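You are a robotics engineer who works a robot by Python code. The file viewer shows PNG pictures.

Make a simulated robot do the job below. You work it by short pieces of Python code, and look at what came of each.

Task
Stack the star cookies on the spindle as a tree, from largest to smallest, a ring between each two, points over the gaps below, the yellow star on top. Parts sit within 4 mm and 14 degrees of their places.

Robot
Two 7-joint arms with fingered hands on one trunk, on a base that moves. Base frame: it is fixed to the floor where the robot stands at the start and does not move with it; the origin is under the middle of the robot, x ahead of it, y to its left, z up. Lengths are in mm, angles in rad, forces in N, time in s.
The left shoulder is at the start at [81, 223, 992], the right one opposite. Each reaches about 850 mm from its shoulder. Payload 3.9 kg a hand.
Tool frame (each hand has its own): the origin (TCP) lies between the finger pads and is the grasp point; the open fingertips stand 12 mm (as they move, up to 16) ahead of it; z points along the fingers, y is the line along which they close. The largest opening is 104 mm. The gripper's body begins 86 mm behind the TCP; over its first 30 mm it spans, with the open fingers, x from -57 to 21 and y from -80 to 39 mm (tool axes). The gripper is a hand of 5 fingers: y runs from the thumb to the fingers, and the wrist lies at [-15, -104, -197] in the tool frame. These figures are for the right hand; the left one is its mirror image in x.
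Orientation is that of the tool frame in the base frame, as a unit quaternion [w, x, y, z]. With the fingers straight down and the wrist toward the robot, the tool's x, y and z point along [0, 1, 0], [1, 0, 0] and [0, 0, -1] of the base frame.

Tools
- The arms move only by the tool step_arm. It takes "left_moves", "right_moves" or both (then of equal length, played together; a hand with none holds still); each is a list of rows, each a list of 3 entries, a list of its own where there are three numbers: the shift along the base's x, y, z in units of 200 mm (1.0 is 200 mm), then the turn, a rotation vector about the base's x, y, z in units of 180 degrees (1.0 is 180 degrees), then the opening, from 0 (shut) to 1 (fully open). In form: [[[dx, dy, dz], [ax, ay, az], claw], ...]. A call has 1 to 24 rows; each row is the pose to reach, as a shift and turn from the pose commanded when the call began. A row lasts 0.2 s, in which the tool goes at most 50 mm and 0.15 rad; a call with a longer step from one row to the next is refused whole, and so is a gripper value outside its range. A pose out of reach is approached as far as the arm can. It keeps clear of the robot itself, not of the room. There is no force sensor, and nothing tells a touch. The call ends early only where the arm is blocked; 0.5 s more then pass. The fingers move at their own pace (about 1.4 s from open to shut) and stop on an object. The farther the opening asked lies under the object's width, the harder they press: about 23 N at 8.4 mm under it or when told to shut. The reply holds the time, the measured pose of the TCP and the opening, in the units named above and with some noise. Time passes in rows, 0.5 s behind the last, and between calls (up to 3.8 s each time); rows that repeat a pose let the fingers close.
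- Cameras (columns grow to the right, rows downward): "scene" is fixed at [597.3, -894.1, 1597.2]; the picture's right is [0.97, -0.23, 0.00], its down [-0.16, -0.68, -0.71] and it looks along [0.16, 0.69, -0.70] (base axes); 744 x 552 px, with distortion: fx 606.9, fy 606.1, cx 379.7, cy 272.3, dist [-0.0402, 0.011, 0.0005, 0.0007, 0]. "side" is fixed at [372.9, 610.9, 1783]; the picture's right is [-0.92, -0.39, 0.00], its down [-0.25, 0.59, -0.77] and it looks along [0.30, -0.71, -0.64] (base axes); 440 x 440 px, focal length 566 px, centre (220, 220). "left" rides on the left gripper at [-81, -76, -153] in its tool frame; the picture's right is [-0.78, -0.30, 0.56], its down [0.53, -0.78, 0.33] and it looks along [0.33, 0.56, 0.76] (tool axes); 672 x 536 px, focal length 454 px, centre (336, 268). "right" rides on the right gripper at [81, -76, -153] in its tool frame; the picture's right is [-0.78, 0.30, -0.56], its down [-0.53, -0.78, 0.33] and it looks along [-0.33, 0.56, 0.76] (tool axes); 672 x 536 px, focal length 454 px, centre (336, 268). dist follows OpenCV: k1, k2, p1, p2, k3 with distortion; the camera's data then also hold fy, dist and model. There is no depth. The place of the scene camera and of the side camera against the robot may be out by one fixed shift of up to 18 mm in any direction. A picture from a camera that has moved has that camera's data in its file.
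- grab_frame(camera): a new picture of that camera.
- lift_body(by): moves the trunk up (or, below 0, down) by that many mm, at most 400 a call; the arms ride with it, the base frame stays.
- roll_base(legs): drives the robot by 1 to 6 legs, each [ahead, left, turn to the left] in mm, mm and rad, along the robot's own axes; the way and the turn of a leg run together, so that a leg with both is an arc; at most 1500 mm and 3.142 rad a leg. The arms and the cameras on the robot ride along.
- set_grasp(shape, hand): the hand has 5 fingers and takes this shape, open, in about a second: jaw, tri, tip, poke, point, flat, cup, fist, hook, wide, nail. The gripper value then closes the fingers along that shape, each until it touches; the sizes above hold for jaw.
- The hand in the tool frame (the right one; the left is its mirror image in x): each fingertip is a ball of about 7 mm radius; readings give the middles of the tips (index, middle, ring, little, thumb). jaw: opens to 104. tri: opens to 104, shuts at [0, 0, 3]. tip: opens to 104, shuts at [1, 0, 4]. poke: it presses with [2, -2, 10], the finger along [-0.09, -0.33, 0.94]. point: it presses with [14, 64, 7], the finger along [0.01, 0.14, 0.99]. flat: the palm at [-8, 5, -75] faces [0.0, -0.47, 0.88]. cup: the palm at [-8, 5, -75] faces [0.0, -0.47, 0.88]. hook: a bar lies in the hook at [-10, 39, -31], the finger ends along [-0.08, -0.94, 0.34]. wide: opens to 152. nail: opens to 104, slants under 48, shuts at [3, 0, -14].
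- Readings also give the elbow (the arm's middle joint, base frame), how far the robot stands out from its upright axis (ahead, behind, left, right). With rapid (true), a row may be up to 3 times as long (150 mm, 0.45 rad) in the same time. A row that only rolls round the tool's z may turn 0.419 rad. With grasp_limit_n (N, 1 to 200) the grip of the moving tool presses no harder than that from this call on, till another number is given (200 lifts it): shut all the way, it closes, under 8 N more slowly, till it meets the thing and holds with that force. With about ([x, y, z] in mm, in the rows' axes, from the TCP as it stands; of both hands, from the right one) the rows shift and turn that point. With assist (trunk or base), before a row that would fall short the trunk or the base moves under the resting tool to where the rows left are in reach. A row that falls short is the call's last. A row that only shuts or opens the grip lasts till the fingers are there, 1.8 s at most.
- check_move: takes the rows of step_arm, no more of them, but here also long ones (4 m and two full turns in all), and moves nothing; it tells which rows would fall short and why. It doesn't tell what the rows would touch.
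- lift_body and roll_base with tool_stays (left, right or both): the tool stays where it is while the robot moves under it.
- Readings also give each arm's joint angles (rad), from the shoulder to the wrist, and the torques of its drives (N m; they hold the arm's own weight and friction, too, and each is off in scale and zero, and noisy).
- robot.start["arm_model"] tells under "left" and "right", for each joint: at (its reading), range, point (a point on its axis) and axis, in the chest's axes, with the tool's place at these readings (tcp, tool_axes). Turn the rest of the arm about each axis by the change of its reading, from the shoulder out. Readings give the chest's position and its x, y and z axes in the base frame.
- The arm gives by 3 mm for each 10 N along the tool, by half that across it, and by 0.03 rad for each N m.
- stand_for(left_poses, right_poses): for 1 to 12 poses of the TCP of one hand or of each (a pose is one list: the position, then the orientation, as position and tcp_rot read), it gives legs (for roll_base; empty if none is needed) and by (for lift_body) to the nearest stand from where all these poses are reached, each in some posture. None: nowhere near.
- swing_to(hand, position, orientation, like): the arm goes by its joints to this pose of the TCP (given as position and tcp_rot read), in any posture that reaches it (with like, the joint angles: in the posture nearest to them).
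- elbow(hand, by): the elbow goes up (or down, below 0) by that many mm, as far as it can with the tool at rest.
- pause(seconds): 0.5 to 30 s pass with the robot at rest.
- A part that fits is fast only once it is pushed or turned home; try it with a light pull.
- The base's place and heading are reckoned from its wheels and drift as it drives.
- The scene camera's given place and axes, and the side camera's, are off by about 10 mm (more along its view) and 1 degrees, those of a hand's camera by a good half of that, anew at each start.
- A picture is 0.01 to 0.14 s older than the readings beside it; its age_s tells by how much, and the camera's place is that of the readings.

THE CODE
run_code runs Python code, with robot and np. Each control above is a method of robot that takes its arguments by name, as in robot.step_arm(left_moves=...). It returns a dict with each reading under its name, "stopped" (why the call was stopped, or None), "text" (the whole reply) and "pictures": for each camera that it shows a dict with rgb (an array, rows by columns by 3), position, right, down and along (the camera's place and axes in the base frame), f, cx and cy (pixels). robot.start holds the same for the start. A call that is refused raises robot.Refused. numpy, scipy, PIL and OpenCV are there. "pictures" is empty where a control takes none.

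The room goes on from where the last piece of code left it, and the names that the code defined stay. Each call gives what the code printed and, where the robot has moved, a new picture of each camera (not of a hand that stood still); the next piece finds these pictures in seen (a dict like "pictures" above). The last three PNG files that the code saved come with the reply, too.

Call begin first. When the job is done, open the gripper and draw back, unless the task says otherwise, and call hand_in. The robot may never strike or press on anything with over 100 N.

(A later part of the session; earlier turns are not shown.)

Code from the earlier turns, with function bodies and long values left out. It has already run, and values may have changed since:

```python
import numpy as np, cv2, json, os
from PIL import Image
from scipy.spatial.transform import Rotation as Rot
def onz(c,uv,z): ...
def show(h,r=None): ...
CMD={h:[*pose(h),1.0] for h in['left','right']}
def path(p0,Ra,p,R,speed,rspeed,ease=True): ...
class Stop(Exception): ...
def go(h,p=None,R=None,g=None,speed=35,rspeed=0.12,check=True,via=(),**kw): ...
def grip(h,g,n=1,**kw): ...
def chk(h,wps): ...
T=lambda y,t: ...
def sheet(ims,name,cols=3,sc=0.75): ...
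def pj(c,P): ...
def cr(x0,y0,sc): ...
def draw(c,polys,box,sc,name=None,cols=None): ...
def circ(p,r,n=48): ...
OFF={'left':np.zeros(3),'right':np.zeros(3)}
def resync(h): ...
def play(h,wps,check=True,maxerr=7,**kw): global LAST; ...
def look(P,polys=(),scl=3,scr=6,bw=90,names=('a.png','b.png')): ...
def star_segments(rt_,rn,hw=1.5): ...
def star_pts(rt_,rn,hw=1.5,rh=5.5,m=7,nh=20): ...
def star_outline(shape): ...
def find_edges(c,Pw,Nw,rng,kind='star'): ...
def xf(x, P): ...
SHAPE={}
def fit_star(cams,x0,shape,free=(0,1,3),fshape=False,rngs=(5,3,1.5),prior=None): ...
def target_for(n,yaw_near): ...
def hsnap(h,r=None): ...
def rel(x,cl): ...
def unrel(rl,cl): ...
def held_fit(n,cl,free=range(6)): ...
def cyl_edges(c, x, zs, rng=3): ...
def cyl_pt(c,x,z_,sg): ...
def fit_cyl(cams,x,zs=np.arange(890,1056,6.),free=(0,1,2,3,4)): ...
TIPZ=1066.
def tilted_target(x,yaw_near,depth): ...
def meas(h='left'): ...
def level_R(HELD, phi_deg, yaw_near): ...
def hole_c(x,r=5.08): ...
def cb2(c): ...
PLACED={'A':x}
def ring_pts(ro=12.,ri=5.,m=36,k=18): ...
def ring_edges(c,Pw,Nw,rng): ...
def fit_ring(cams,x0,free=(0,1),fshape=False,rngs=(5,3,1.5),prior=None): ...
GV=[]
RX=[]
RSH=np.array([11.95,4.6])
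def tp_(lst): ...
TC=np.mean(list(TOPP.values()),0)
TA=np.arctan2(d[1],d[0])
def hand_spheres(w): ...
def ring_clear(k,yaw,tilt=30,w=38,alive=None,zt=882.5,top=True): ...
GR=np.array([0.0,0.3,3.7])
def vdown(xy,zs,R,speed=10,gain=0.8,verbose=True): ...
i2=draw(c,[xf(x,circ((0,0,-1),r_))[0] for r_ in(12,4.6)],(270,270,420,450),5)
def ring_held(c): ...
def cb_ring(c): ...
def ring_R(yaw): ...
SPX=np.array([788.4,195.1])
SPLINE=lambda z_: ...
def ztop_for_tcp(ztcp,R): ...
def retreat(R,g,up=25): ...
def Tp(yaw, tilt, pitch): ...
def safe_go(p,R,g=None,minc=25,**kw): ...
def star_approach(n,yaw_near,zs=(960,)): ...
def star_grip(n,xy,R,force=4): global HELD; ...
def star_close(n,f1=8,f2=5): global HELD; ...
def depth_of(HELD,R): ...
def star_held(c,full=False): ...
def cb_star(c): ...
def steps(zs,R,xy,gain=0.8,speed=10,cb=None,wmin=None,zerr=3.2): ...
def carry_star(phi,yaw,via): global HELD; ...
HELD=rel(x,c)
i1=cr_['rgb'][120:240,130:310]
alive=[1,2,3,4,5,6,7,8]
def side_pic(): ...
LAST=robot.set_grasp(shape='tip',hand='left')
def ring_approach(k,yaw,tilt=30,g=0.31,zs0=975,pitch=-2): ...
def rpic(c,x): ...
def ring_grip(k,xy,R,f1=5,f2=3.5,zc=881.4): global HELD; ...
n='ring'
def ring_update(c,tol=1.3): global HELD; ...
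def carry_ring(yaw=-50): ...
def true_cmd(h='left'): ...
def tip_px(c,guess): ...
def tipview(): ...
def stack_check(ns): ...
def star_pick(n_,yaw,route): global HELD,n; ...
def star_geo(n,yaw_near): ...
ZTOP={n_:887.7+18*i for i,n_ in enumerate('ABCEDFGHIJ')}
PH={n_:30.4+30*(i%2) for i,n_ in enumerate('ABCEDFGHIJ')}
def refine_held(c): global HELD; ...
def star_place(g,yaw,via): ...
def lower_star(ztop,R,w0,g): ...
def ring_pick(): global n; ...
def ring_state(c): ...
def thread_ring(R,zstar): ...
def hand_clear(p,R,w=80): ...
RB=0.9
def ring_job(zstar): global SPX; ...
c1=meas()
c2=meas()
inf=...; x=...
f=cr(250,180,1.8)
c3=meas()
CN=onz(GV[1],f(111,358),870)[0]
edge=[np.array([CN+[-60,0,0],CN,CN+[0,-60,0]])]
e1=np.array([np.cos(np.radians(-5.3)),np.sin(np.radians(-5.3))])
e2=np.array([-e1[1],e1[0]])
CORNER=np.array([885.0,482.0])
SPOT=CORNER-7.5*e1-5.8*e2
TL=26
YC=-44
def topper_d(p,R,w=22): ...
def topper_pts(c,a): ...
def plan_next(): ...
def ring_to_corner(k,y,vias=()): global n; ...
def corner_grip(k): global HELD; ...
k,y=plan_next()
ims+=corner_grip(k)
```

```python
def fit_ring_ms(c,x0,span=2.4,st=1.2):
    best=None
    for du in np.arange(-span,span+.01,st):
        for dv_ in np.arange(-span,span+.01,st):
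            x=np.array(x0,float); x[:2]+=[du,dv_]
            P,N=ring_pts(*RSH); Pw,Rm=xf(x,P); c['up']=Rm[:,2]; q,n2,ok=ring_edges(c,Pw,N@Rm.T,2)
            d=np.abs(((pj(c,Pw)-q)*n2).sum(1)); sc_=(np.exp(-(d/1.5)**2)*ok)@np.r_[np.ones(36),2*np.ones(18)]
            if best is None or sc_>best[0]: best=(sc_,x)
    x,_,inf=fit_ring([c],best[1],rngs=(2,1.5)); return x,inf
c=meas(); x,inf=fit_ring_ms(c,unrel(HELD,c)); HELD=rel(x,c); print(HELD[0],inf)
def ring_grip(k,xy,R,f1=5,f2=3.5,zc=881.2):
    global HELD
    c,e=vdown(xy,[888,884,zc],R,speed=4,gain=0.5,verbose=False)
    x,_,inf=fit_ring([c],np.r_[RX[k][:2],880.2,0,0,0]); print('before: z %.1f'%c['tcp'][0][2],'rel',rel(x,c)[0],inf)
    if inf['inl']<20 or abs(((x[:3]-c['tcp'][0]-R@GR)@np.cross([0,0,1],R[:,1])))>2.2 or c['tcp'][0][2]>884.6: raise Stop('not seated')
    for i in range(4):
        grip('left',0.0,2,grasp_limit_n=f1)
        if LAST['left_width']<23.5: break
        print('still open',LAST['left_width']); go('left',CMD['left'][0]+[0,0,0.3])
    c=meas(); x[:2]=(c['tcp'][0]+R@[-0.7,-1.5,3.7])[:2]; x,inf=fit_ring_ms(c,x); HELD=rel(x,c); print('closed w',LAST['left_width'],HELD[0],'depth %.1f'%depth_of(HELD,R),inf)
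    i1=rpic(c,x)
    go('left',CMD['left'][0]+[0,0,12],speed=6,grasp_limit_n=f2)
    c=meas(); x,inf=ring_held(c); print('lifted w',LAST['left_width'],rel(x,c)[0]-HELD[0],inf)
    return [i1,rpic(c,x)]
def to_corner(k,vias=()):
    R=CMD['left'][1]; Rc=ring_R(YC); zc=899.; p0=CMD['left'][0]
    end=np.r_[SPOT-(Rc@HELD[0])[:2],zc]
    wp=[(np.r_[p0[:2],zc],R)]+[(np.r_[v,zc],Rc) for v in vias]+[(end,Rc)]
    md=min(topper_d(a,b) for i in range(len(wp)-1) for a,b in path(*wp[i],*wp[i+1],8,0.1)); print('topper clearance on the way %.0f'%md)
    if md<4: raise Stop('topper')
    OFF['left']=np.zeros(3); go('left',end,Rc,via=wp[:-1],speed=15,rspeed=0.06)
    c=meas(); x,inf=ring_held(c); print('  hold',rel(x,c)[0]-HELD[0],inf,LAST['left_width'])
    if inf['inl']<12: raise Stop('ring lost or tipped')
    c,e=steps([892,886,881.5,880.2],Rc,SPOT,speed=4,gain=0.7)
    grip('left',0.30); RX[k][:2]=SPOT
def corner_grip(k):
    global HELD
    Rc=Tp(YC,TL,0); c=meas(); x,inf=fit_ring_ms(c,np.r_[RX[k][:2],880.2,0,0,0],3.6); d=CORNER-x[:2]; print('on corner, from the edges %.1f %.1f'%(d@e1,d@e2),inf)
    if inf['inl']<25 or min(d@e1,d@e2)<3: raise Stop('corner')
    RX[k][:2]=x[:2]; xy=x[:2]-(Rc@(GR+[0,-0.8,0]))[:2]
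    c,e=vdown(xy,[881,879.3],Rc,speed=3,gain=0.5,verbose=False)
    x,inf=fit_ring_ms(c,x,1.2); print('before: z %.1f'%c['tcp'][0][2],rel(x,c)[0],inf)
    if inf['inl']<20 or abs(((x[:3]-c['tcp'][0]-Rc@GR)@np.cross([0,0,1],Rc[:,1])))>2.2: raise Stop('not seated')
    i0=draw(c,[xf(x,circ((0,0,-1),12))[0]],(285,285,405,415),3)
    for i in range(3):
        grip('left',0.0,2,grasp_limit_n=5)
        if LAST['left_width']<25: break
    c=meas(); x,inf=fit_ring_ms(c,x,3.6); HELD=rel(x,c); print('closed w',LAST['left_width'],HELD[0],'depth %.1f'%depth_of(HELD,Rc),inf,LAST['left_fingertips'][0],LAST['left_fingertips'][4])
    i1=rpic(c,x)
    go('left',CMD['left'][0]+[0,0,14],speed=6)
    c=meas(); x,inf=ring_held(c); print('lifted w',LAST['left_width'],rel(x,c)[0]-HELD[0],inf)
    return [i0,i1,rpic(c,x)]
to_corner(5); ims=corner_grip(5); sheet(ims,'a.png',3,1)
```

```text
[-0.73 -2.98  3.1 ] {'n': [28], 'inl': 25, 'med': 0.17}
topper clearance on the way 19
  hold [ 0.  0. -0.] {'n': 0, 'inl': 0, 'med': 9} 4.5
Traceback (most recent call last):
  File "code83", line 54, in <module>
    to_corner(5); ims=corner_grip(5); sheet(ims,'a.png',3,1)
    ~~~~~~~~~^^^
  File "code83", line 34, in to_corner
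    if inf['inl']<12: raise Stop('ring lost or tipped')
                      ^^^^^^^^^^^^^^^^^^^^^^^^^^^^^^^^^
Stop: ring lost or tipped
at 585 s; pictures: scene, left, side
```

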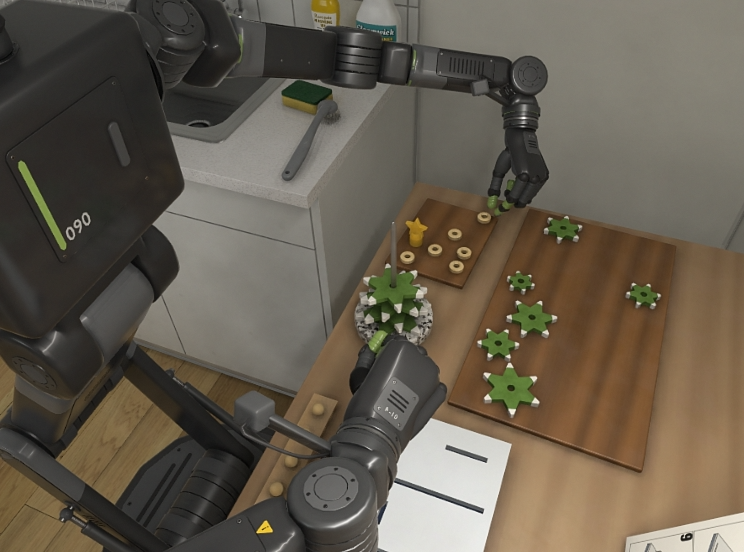

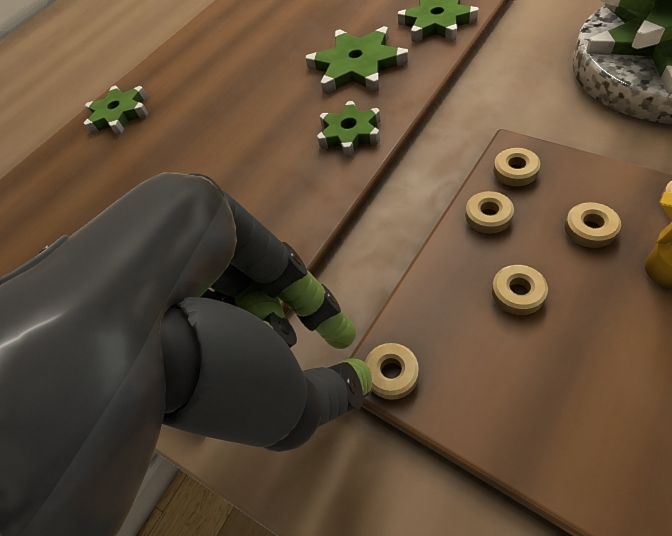

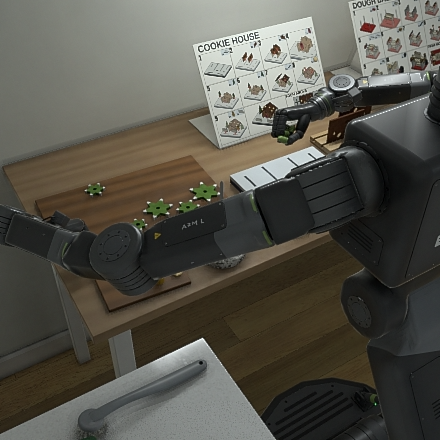

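```python
import inspect
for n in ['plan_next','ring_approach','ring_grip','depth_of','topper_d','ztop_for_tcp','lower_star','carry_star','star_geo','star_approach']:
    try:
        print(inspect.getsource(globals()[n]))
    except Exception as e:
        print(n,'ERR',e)
print(GR,SPOT,CORNER,e1,e2,YC,TL,RB if 'RB' in globals() else None,SPX)
print({k:np.round(RX[k],1) for k in alive})
print(CMD['left'],LAST['left_fingertips'])
```

```text
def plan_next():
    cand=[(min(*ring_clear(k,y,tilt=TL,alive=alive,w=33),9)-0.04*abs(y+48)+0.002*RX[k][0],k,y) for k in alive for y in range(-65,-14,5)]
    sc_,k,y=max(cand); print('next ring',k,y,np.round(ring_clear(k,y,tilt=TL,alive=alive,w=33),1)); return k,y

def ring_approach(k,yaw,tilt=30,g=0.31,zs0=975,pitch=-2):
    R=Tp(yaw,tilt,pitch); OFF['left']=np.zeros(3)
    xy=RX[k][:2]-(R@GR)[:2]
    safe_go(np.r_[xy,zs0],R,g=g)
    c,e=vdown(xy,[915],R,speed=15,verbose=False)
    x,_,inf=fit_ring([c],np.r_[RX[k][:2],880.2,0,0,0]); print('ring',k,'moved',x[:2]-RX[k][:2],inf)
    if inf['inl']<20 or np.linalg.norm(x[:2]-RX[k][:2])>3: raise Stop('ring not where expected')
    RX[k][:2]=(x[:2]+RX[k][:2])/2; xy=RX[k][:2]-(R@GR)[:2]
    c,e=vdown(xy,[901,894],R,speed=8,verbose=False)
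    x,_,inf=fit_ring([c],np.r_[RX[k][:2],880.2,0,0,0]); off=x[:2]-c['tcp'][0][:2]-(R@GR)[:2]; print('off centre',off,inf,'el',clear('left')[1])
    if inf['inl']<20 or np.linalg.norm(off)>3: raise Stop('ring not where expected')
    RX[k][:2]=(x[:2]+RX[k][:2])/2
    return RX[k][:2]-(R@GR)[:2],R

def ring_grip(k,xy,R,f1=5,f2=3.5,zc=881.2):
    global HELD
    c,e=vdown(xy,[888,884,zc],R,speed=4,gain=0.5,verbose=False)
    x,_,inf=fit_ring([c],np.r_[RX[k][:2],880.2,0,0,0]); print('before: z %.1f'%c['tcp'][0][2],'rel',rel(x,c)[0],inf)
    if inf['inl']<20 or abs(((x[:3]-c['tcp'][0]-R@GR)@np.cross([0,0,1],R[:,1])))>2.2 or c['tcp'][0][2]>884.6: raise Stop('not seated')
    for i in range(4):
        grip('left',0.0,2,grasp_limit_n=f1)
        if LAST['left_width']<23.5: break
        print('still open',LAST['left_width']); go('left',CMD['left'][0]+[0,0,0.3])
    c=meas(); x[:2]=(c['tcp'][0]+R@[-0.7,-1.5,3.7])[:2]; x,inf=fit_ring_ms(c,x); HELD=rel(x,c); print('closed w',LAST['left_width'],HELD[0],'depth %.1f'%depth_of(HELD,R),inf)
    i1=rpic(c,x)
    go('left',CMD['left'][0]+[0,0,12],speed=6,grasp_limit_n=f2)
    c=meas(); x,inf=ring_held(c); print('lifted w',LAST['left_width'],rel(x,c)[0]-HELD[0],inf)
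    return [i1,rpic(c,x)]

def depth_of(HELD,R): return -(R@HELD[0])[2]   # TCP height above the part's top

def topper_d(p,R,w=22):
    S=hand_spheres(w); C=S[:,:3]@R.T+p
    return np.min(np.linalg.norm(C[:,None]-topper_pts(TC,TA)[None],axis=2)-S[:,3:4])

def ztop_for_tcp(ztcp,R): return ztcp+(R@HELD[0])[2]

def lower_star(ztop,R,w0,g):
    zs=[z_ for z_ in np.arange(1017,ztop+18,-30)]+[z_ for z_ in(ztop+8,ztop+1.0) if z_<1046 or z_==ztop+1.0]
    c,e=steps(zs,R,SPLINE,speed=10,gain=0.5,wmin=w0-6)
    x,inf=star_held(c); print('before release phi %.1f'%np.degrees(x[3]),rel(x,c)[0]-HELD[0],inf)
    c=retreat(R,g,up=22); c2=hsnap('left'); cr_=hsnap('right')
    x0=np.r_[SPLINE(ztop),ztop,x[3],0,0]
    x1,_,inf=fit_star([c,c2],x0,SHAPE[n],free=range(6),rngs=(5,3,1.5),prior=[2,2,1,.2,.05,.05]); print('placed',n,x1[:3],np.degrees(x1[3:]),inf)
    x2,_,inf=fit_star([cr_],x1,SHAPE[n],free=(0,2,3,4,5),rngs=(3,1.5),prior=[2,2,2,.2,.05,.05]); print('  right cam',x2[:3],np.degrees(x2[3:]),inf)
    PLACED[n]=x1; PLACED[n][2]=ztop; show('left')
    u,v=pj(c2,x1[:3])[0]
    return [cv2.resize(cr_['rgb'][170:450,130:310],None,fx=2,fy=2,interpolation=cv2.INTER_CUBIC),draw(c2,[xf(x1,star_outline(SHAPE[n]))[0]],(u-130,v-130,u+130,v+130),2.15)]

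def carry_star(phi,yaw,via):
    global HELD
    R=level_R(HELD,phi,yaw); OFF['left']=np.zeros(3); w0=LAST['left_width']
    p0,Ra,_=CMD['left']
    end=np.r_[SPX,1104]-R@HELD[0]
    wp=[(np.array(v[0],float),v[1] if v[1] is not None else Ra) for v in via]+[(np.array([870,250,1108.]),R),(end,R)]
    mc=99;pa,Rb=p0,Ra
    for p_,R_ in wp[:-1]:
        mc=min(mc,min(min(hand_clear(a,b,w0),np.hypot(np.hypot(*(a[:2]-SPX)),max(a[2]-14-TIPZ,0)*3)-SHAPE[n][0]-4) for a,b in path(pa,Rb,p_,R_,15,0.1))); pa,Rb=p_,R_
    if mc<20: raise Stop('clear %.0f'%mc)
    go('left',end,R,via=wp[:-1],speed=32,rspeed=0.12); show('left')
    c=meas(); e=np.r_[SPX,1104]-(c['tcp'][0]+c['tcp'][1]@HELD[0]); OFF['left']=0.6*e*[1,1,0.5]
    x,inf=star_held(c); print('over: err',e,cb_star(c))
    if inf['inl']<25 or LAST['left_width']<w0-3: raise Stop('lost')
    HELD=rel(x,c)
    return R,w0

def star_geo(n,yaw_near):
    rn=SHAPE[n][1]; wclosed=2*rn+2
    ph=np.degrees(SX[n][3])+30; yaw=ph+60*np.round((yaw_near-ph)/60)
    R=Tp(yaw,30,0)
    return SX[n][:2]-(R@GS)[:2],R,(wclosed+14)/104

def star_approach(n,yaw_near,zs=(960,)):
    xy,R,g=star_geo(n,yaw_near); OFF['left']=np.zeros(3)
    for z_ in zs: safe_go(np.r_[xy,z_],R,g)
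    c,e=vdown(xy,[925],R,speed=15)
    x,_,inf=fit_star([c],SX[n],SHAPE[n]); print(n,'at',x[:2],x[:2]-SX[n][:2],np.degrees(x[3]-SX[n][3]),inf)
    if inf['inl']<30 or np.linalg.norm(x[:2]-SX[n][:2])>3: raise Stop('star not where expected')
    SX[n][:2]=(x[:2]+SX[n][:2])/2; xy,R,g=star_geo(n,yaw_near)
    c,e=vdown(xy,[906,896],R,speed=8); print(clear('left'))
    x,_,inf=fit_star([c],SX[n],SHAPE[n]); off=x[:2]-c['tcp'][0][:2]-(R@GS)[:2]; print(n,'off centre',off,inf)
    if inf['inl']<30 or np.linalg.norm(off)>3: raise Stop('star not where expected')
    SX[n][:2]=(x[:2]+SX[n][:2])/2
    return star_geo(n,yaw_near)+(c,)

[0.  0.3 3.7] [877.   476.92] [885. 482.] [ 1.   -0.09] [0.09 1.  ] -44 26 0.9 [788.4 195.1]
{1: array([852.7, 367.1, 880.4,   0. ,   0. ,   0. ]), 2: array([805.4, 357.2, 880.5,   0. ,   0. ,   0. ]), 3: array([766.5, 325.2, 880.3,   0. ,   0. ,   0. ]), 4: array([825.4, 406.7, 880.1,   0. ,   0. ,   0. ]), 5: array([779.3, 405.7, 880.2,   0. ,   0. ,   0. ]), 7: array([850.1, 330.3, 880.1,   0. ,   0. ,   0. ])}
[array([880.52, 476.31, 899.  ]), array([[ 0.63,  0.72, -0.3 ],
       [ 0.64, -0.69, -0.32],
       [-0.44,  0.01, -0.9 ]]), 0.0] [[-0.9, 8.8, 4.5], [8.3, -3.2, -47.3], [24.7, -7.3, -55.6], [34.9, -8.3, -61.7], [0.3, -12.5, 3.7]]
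at 585 s; pictures: none, as the robot has not moved
```

```python
go('left',CMD['left'][0]+[0,0,12],g=0.31,speed=10); grip('left',0.31)
c=meas(); Image.fromarray(c['rgb']).save('a.png'); show('left')
```

```text
left p [881.24 475.82 910.2 ] yaw -43.9 tilt 26.0 ypitch 0.6 w 28.6 el [ 606.  492. 1135.] q [0.794, 1.005, -0.688, 0.764, 1.946, -1.531, -1.08] t 586.2 None
at 586 s; pictures: scene, left, side, a.png
```

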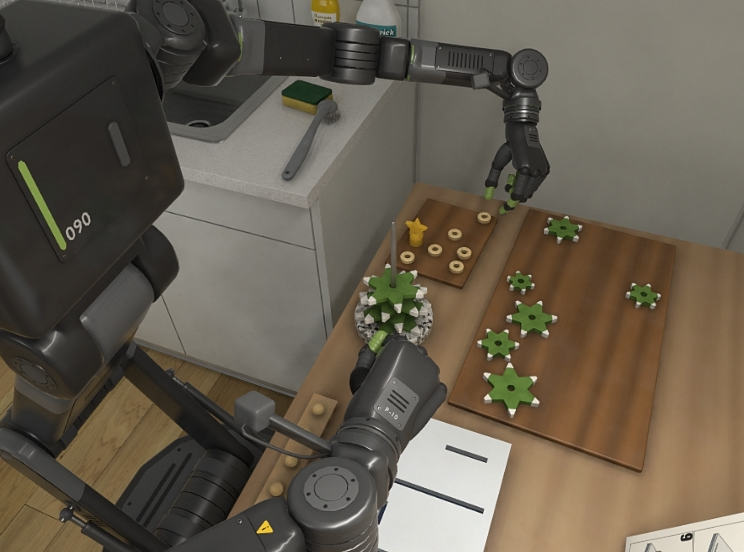

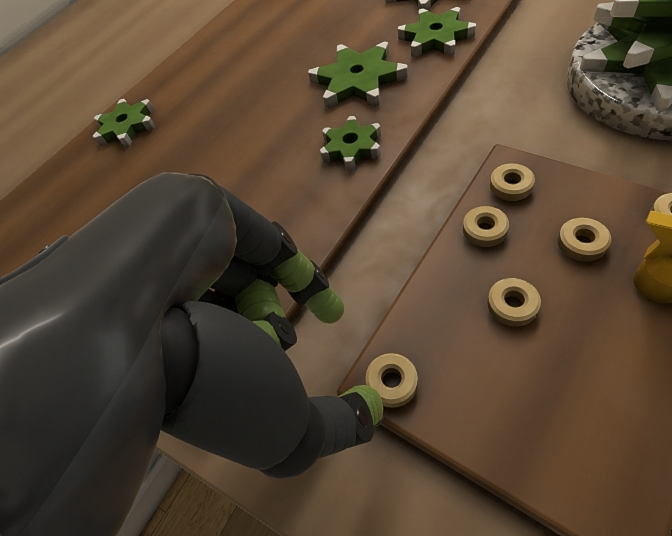

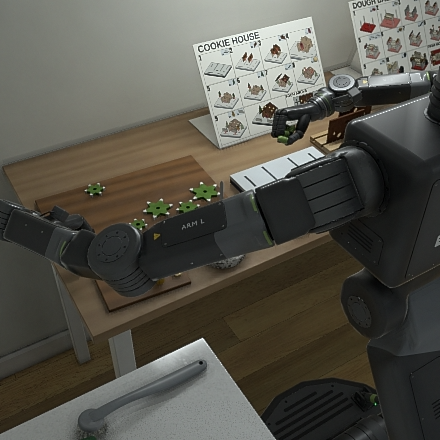

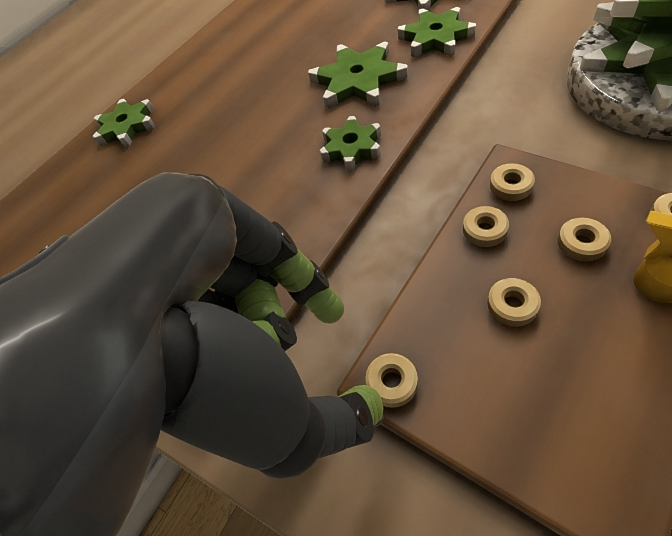

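```python
p=onz(c,(391,377),880.2)[0]; x,inf=fit_ring_ms(c,np.r_[p[:2],880.2,0,0,0]); print(p,x,inf); RX[5]=x.copy()
print('corner',onz(c,(338,391),870),onz(c,(498,146),870))
xy,R=ring_approach(5,YC,tilt=TL,pitch=0,zs0=915)
c=meas(); Image.fromarray(rpic(c,RX[5])).save('a.png')
```

```text
[863.14 467.87 880.2 ] [863.38 467.7  880.2    0.     0.     0.  ] {'n': [49], 'inl': 49, 'med': 0.13}
corner [[885.26 481.86 870.  ]] [[867.07 298.75 870.  ]]
at [862. 468. 914.] hand-sp 200 arm-sp [345, 371] el [ 578.  506. 1137.] q [ 0.7   1.08 -0.66  0.92  1.99 -1.49 -1.01] w 28.6
ring 5 moved [-0.7  -0.24] {'n': [40], 'inl': 40, 'med': 0.09}
off centre [-0.17 -0.93] {'n': [46], 'inl': 41, 'med': 0.2} el [ 583.  500. 1128.]
at 589 s; pictures: scene, left, side, a.png
```

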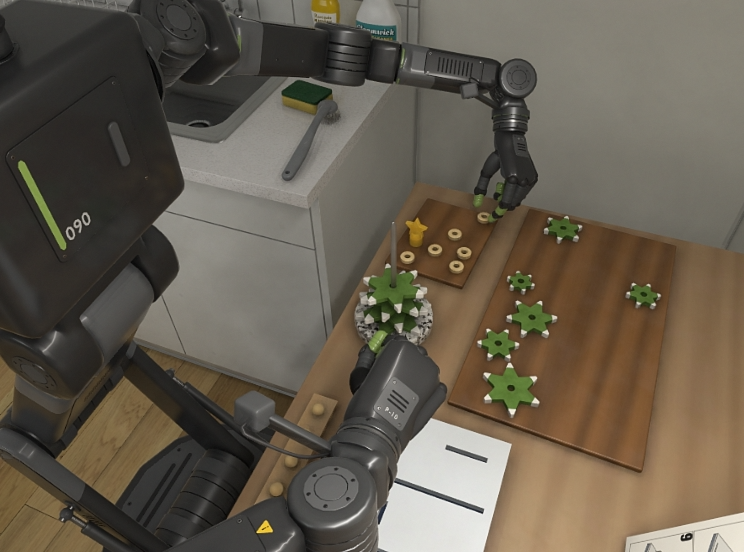

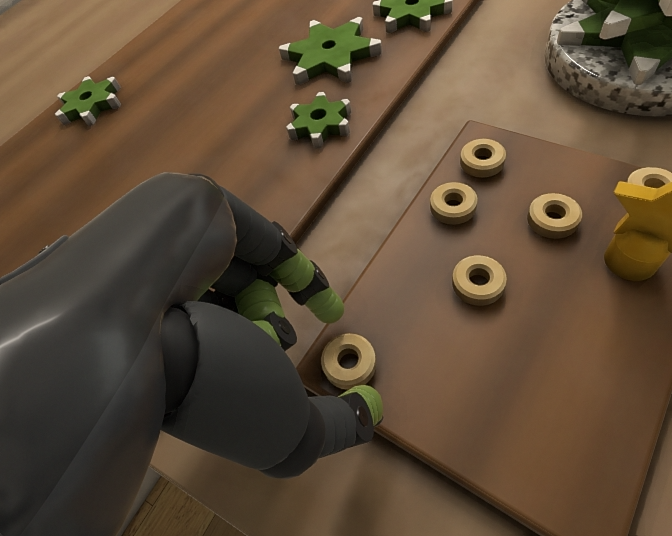

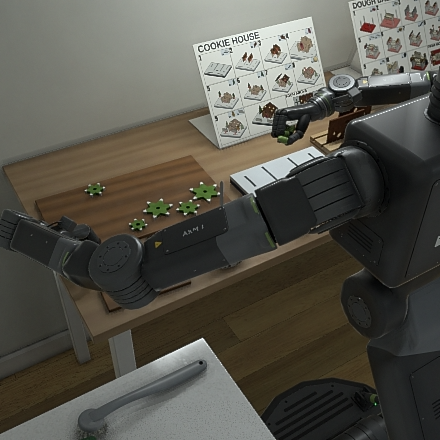

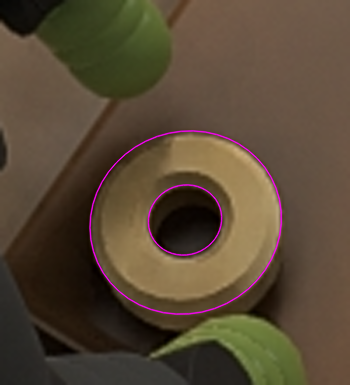

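```python
def ring_pinch(k,xy,R,f1=4,zc=881.6):
    global HELD
    c,e=vdown(xy,[888,884,zc],R,speed=4,gain=0.5,verbose=False)
    x,_,inf=fit_ring([c],np.r_[RX[k][:2],880.2,0,0,0]); print('before: z %.1f'%c['tcp'][0][2],'rel',rel(x,c)[0],inf)
    if inf['inl']<20 or abs(((x[:3]-c['tcp'][0]-R@GR)@np.cross([0,0,1],R[:,1])))>2.2 or c['tcp'][0][2]>884.6: raise Stop('not seated')
    for i in range(4):
        grip('left',0.0,2,grasp_limit_n=f1)
        if LAST['left_width']<23.5: break
        print('still open',LAST['left_width']); go('left',CMD['left'][0]+[0,0,0.3])
    c=meas(); x[:2]=(c['tcp'][0]+R@[-0.7,-1.5,3.7])[:2]; x,inf=fit_ring_ms(c,x); HELD=rel(x,c); print('closed w',LAST['left_width'],HELD[0],'depth %.1f'%depth_of(HELD,R),inf,'z %.1f'%c['tcp'][0][2])
    RX[k][:2]=x[:2]
    return rpic(c,x)
def slide_to(k,xy,R=None,step=30,zt=883.2,speed=6):
    # ring stays on the board; checks every step mm
    R0=CMD['left'][1]; R=R0 if R is None else R; a=RX[k][:2].copy(); xy=np.array(xy,float); n_=max(1,int(np.ceil(np.linalg.norm(xy-a)/step)))
    rv=Rot.from_matrix(R@R0.T).as_rotvec()
    for i in range(1,n_+1):
        Ri=Rot.from_rotvec(rv*i/n_).as_matrix()@R0; q=a+(xy-a)*i/n_
        p=np.r_[q-(Ri@HELD[0])[:2],zt]; go('left',p+OFF['left'],Ri,speed=speed,rspeed=0.03)
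        c=meas(); e=p-c['tcp'][0]; OFF['left']=np.clip(OFF['left']+0.5*e*[1,1,0.7],-5,5)
        x0=unrel(HELD,c); x,inf=fit_ring_ms(c,np.r_[x0[:2],880.2,0,0,0],1.2); print('  slid to',x[:2],'tcp z %.1f'%c['tcp'][0][2],'rel',rel(x,c)[0]-HELD[0],inf,'w',LAST['left_width'])
        RX[k][:2]=x[:2]
        if inf['inl']<18 or LAST['left_width']<19: Image.fromarray(rpic(c,x)).save('b.png'); raise Stop('ring lost or tipped')
    return rpic(c,x)
i1=ring_pinch(5,xy,R); i2=slide_to(5,SPOT); sheet([i1,i2],'a.png',2,1)
```

```text
before: z 883.3 rel [-0.81 -0.12  3.88] {'n': [42], 'inl': 42, 'med': 0.1}
closed w 14.3 [-1.12 -2.35  4.34] depth 3.4 {'n': [37], 'inl': 35, 'med': 0.14} z 883.6
  slid to [876.87 478.12] tcp z 881.6 rel [-0.43 -0.02 -2.04] {'n': [32], 'inl': 27, 'med': 0.17} w 16.8
Traceback (most recent call last):
  File "code89", line 25, in <module>
    i1=ring_pinch(5,xy,R); i2=slide_to(5,SPOT); sheet([i1,i2],'a.png',2,1)
                              ~~~~~~~~^^^^^^^^
  File "code89", line 23, in slide_to
    if inf['inl']<18 or LAST['left_width']<19: Image.fromarray(rpic(c,x)).save('b.png'); raise Stop('ring lost or tipped')
                                                                                         ^^^^^^^^^^^^^^^^^^^^^^^^^^^^^^^^^
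Stop: ring lost or tipped
at 595 s; pictures: scene, left, side, b.png
```

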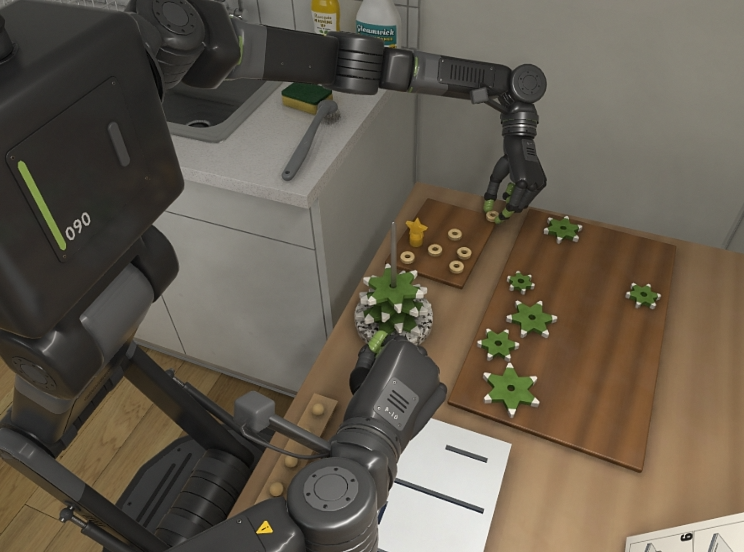

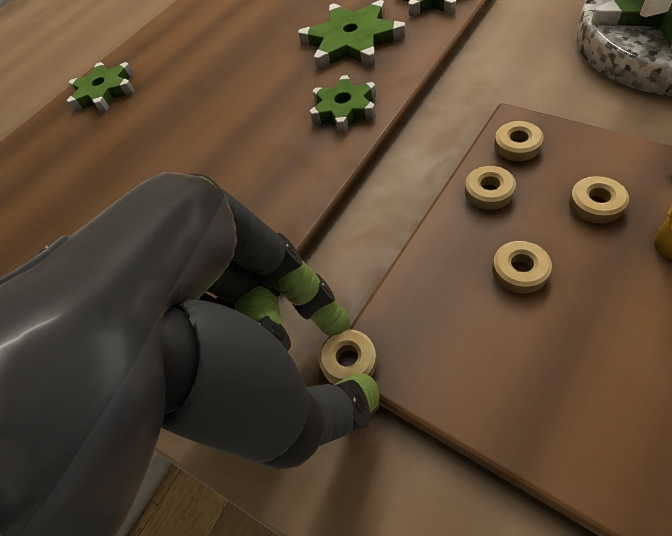

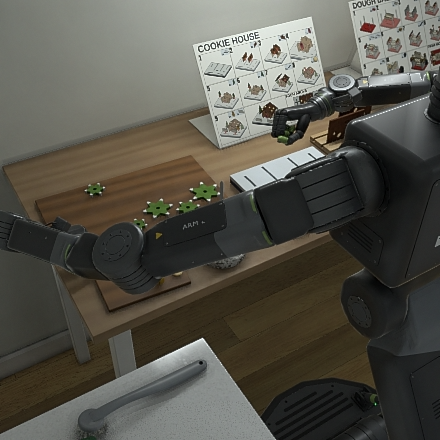

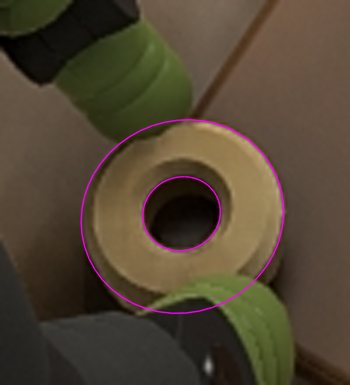

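```python
grip('left',0.30); ims=corner_grip(5); sheet(ims,'a.png',3,1)
```

```text
on corner, from the edges 8.5 5.1 {'n': [45], 'inl': 44, 'med': 0.15}
before: z 878.9 [-1.27  0.62 -0.83] {'n': [44], 'inl': 43, 'med': 0.16}
closed w 19.9 [-1.07 -1.45 -0.8 ] depth -1.2 {'n': [38], 'inl': 32, 'med': 0.15} [0.1, 16.9, 4.6] [0.0, -19.8, 3.0]
lifted w 19.3 [-0.18  0.07  0.09] {'n': [35], 'inl': 29, 'med': 0.21}
at 601 s; pictures: scene, left, side, a.png
```

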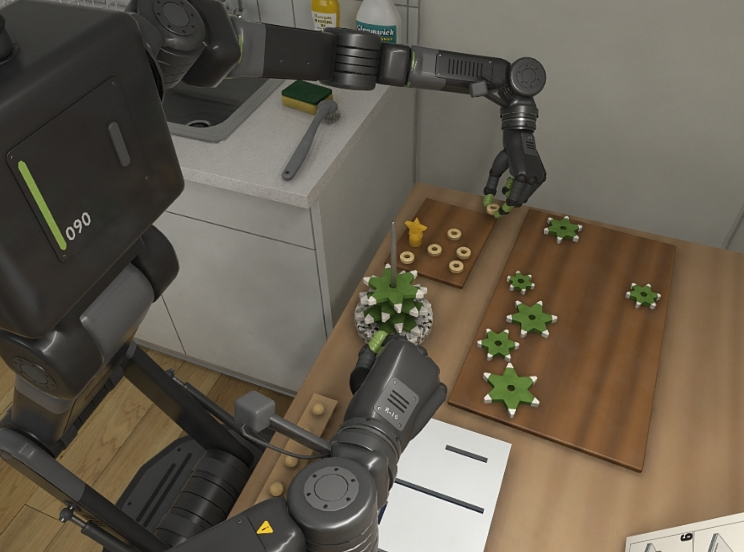

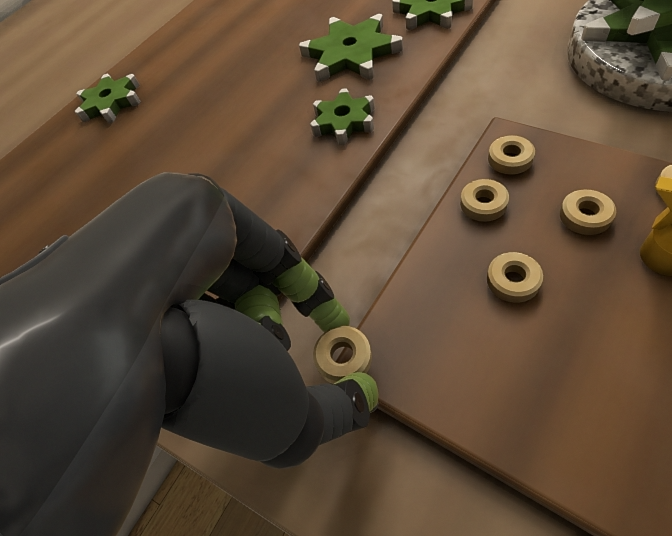

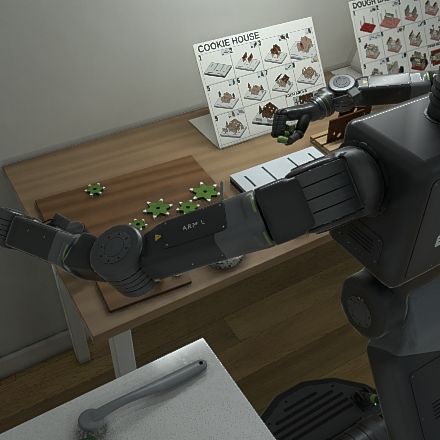

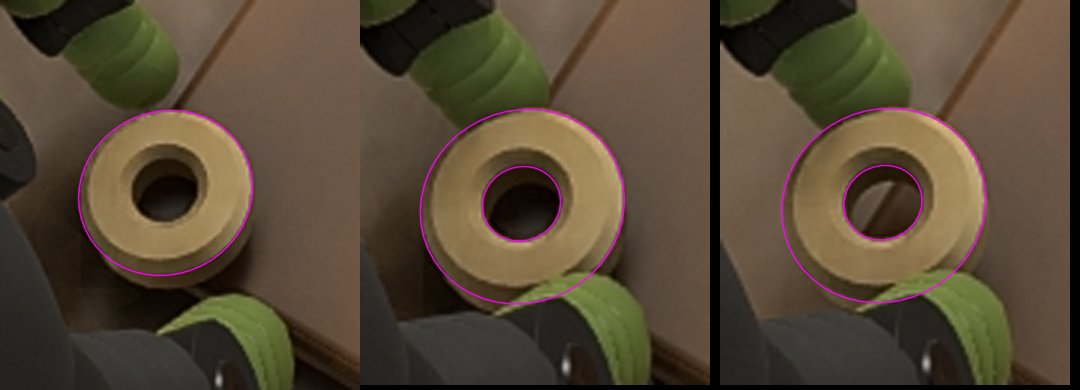

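```python
alive.remove(5)
R,c,e,ims=carry_ring(-50); sheet(ims,'a.png',2,1)
```

```text
hold: [-0.19  0.08  0.09] {'n': [38], 'inl': 35, 'med': 0.19} w 19.3
  hold: [ 0.08  0.4  -0.04] {'n': [41], 'inl': 33, 'med': 0.29} w 21.0
over [0.01 0.6  1.49]
left p [ 789.46  194.33 1099.9 ] yaw -50.0 tilt 26.1 ypitch -0.1 w 21.0 el [ 576.  517. 1184.] q [0.89, 1.189, -0.702, 2.065, 1.92, -1.251, 0.031] t 608.3 None
  hold: [ 0.03  0.12 -0.02] {'n': [25], 'inl': 20, 'med': 0.09}
z 1092.0 err [0.44 0.22 0.04] w 21.0 rel [ 0.04  0.11 -0.02] inl 16/[20] el 1180
z 1084.0 err [-0.32  0.76  0.78] w 21.0 rel [ 0.04  0.1  -0.02] inl 19/[24] el 1181
at 610 s; pictures: scene, left, side, a.png
```

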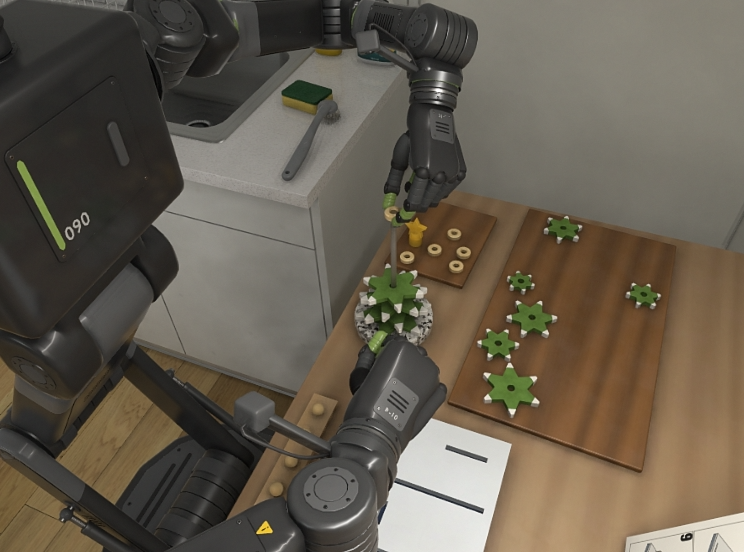

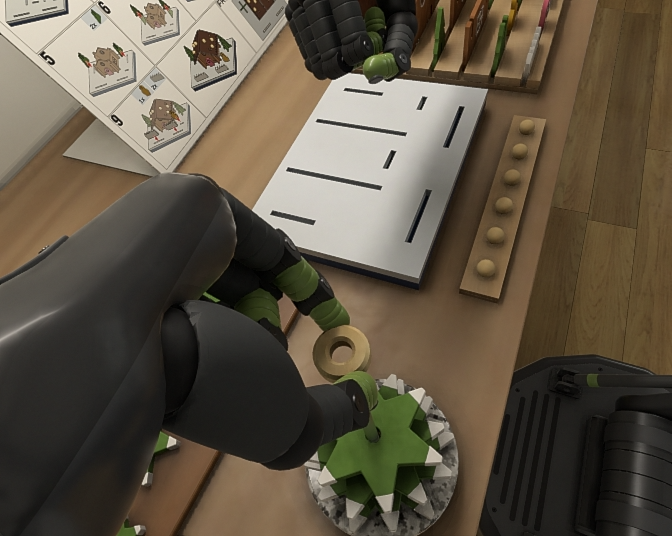

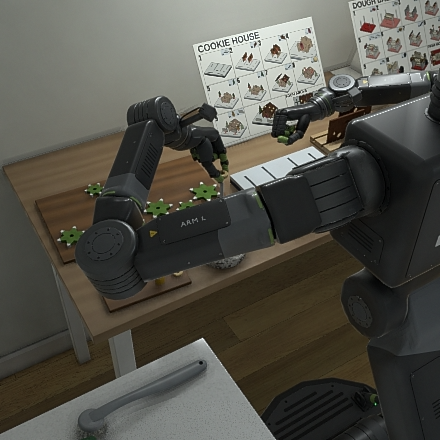

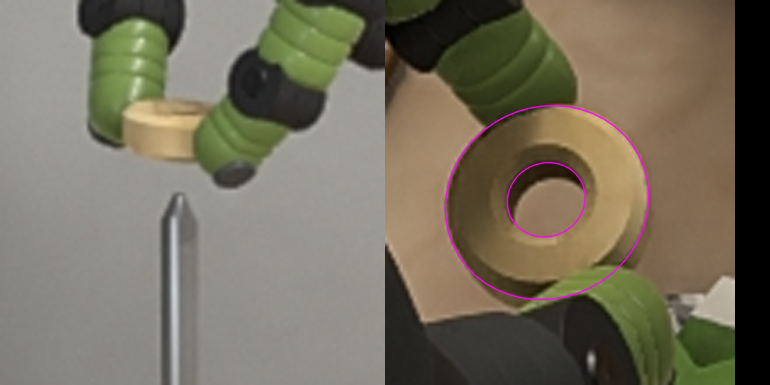

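```python
ims=thread_ring(R,ZTOP['E']); sheet(ims,'a.png',3,1)
```

```text
z 1078.0 err [-1.14 -0.64 -1.02] w 21.0 rel [ 0.04  0.1  -0.02] inl 22/[28] el 1180
z 1073.0 err [-0.35 -1.02 -0.42] w 21.0 rel [ 0.03  0.08 -0.02] inl 21/[25] el 1175
z 1069.0 err [ 0.89 -0.67  0.33] w 21.0 rel [ 0.03  0.09 -0.02] inl 24/[28] el 1178
z 1065.0 err [ 0.07 -0.5   0.47] w 21.0 rel [ 0.04  0.06 -0.02] inl 22/[28] el 1174
z 1060.0 err [0.82 0.39 0.84] w 21.5 rel [ 0.09 -0.19 -0.04] inl 19/[24] el 1173
z 1054.0 err [-0.86  0.25  0.29] w 22.1 rel [-0.34 -0.38  0.17] inl 12/[15] el 1170
z 1046.0 err [-0.63 -0.66 -1.31] w 22.1 rel [-0.28 -0.5   0.14] inl 16/[19] el 1171
z 1026.0 err [-0.35  0.04 -0.14] w 22.1 rel [-0.16 -0.38  0.08] inl 15/[17] el 1163
z 1002.0 err [-0.66 -0.01  0.65] w 22.2 rel [-0.12 -0.5   0.06] inl 18/[20] el 1156
z 978.0 err [-0.64  0.86  0.14] w 22.2 rel [-0.13 -0.42  0.06] inl 17/[17] el 1150
z 958.8 err [ 0.59  0.44 -0.21] w 22.2 rel [-0.09 -0.44  0.05] inl 20/[21] el 1144
ring rests at [787.21 195.04 951.19] expected z 951.0 {'n': [43, 45], 'inl': 56, 'med': 0.39}
left p [ 846.23  241.96 1018.6 ] yaw -50.0 tilt 26.1 ypitch -0.1 w 33.6 el [ 582.  511. 1155.] q [0.77, 1.108, -0.731, 1.758, 1.887, -1.251, -0.293] t 626.9 None
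at 627 s; pictures: scene, left, side, a.png
```

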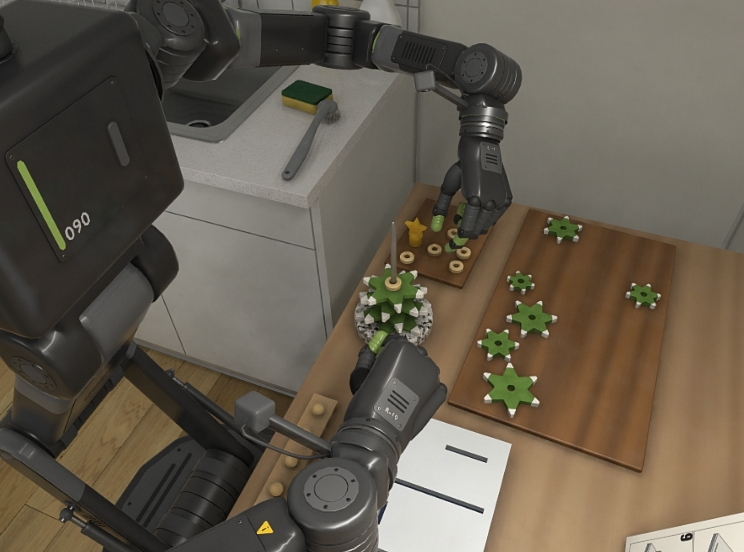

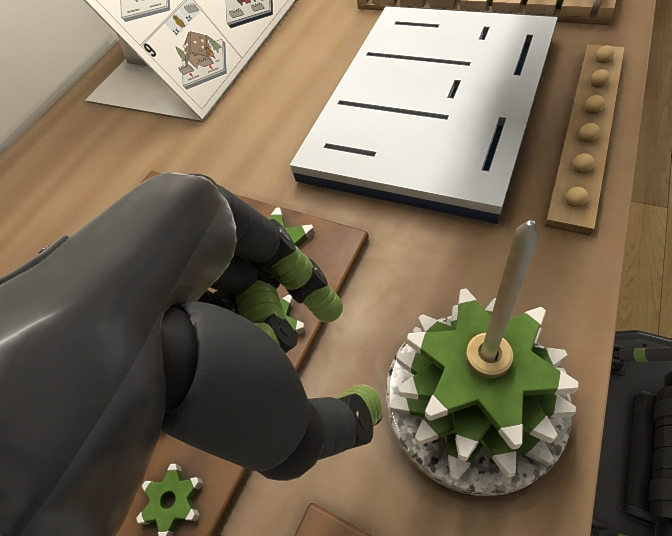

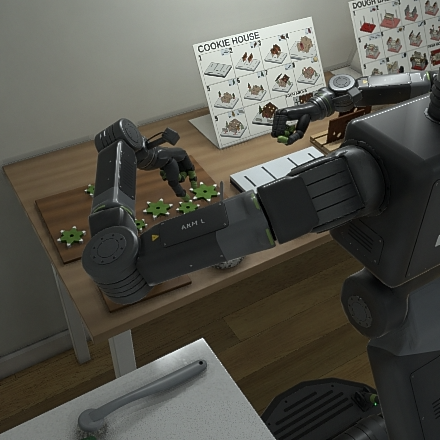

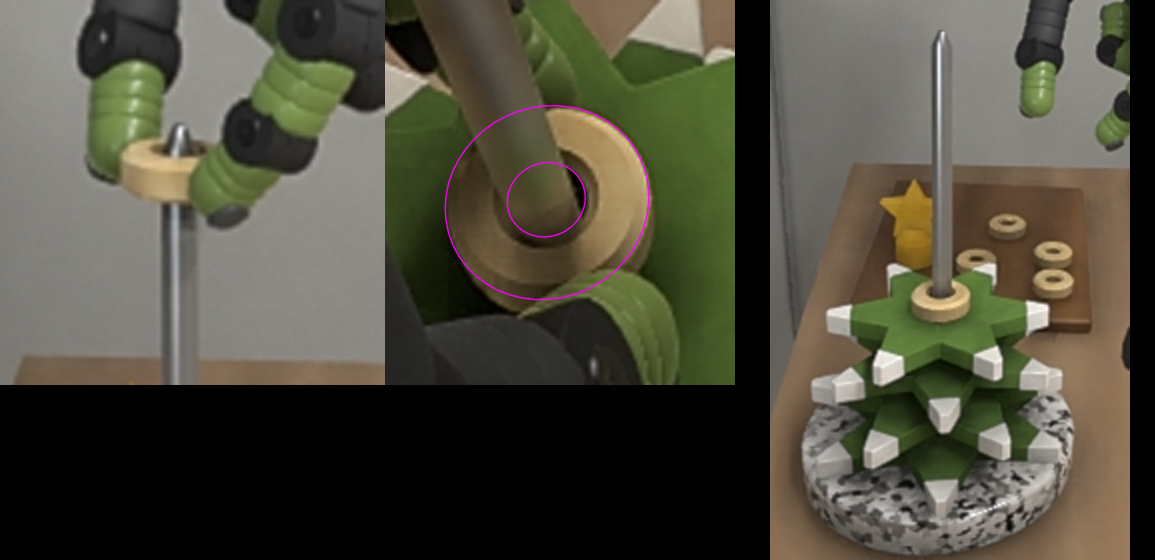

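```python
print({k:np.round(v,1) for k,v in SHAPE.items()}); print(PH)
R,g=star_pick('D',-45,[((930,220,1030),-45)])
```

```text
{'A': array([57.8, 29.2,  2. ,  5.1]), 'B': array([53.9, 27.3,  2.1,  5. ]), 'C': array([50. , 25.5,  2. ,  5.1]), 'D': array([42. , 21.7,  2. ,  5.1]), 'E': array([45.9, 23.5,  1.9,  5.2]), 'F': array([38. , 19.8,  1.9,  5.2]), 'G': array([34. , 18. ,  2.1,  5. ]), 'H': array([30.1, 16.3,  1.9,  5. ]), 'I': array([26. , 14.4,  2. ,  5. ]), 'J': array([22.1, 12.3,  1.9,  5.2])}
{'A': 30.4, 'B': 60.4, 'C': 30.4, 'E': 60.4, 'D': 30.4, 'F': 60.4, 'G': 30.4, 'H': 60.4, 'I': 30.4, 'J': 60.4}
at [ 929.  220. 1029.] hand-sp 75 arm-sp [297, 240] el [ 650.  465. 1138.] q [ 0.97  0.88 -0.81  1.44  1.83 -1.33 -0.24] w 57.1
at [986. 124. 985.] hand-sp 100 arm-sp [215, 166] el [ 710.  388. 1121.] q [ 1.04  0.58 -0.91  1.2   1.7  -1.23 -0.26] w 57.1
at [988. 124. 952.] hand-sp 112 arm-sp [206, 154] el [ 708.  380. 1109.] q [ 1.    0.55 -0.91  1.13  1.69 -1.2  -0.33] w 57.1
 z 925 err [-0.17  1.76  0.29]
D at [984.46 123.42] [-1.19 -0.01] 0.1505779317289759 {'n': [72], 'inl': 69, 'med': 0.29}
 z 906 err [-0.74 -0.12  0.44]
 z 896 err [ 1.05 -0.8   0.17]
([195, 141], array([ 701.,  368., 1086.]), array([ 990.,  280., 1060.]))
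D off centre [ 0.95 -1.02] {'n': [72], 'inl': 66, 'med': 0.32}
before: z 882.2 [-0.48  0.84] [ 0.68 -0.04  4.46] {'n': [73], 'inl': 65, 'med': 0.37} [189, 136]
closed w 44.8 (2rn 43.4) depth 4.3 [ 0.33 -0.73  4.82] {'n': [64], 'inl': 51, 'med': 0.39}
lifted w 44.4 rel [ 0.    0.16 -0.  ] phi -15.4 free dz -0.4 tilt [ 0.24 -0.06] inl 57/58
at 640 s; pictures: scene, left, side, a.png
```

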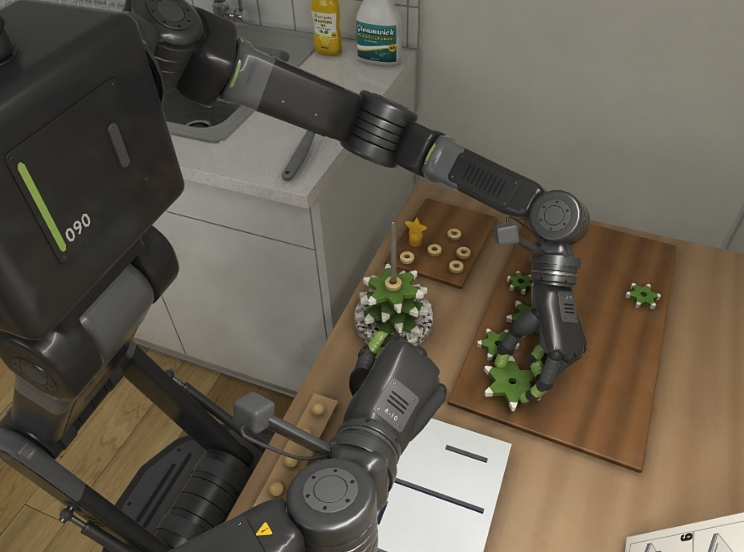

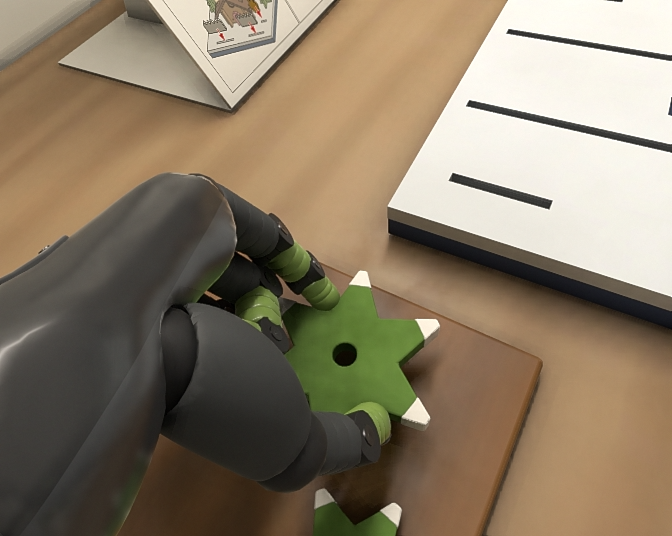

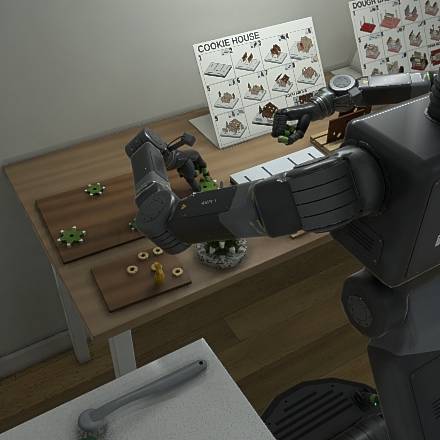

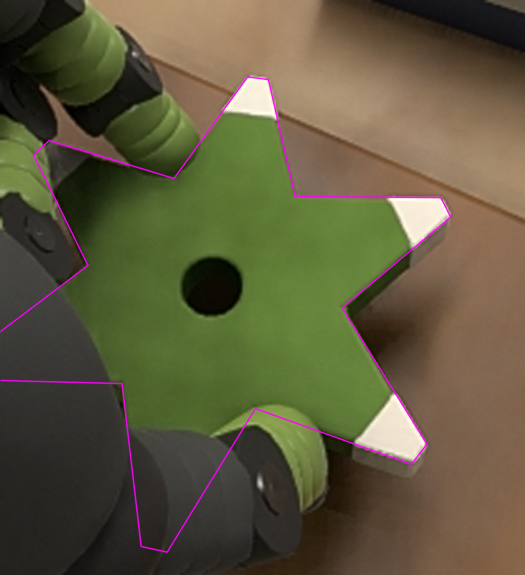

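```python
sheet(star_place(g,-60,[((984,125,940),None),((940,200,965),T(-50,30))]),'b.png',2,1)
```

```text
held [ 0.14 -0.8   4.35] dz 0.5 {'n': [63], 'inl': 55, 'med': 0.35}
left p [ 790.4   195.09 1106.5 ] yaw -59.4 tilt 29.9 ypitch -0.1 w 44.3 el [ 599.  509. 1176.] q [0.932, 1.096, -0.714, 1.932, 2.026, -1.407, -0.115] t 644.8 None
over: err [0.62 0.07 1.23] rel [ 0.14  0.4  -0.08] phi -29.4 free dz -0.2 tilt [1.99 0.87] inl 45/51
z 1091.0 err [-1.05 -0.22  0.33] w 44.3 rel [-0.01  0.01  0.  ] phi -29.5 free dz -0.1 tilt [1.99 0.6 ] inl 43/50 el 1168
z 1081.0 err [-0.67  0.04 -0.14] w 44.3 rel [-0.   -0.35  0.  ] phi -29.4 free dz -0.3 tilt [1.73 0.67] inl 40/50 el 1164
z 1072.0 err [-0.74  0.38 -0.79] w 44.3 rel [ 0.   -0.03 -0.  ] phi -29.6 free dz -0.1 tilt [1.58 0.4 ] inl 48/50 el 1161
z 1066.0 err [ 0.54  0.62 -0.83] w 44.3 rel [-0.03 -0.01  0.01] phi -29.6 free dz -0.6 tilt [1.05 0.26] inl 43/46 el 1160
z 1059.0 err [ 0.4  -1.05 -0.9 ] w 44.4 rel [-0.08  0.    0.05] phi -29.4 free dz -5.0 tilt [-2.21  0.18] inl 41/45 el 1159
z 1047.0 err [ 0.42 -0.21 -2.23] w 44.4 rel [-0.12  0.19  0.07] phi -29.7 free dz -3.3 tilt [-1.09  1.13] inl 30/32 el 1154
z 1017.0 err [-0.39  0.24  1.05] w 44.4  el 1145
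z 987.0 err [2.12 0.9  0.26] w 44.4  el 1139
z 967.7 err [ 0.3  -0.37  1.08] w 44.4  el 1132
z 960.7 err [-0.48 -0.14 -0.74] w 44.4  el 1131
before release phi -29.6 [-0.02  0.06  0.01] {'n': [45], 'inl': 32, 'med': 0.4}
placed D [788.46 195.7  960.16] [-29.62   0.87  -0.07] {'n': [44, 91], 'inl': 105, 'med': 0.3}
  right cam [790.29 195.7  960.23] [-29.47   0.6    0.35] {'n': [89], 'inl': 85, 'med': 0.16}
left p [ 856.53  235.65 1031.5 ] yaw -59.6 tilt 30.1 ypitch -0.1 w 58.8 el [ 620.  487. 1145.] q [0.892, 0.981, -0.773, 1.585, 1.951, -1.454, -0.407] t 661.6 None
at 662 s; pictures: scene, left, side, b.png
```

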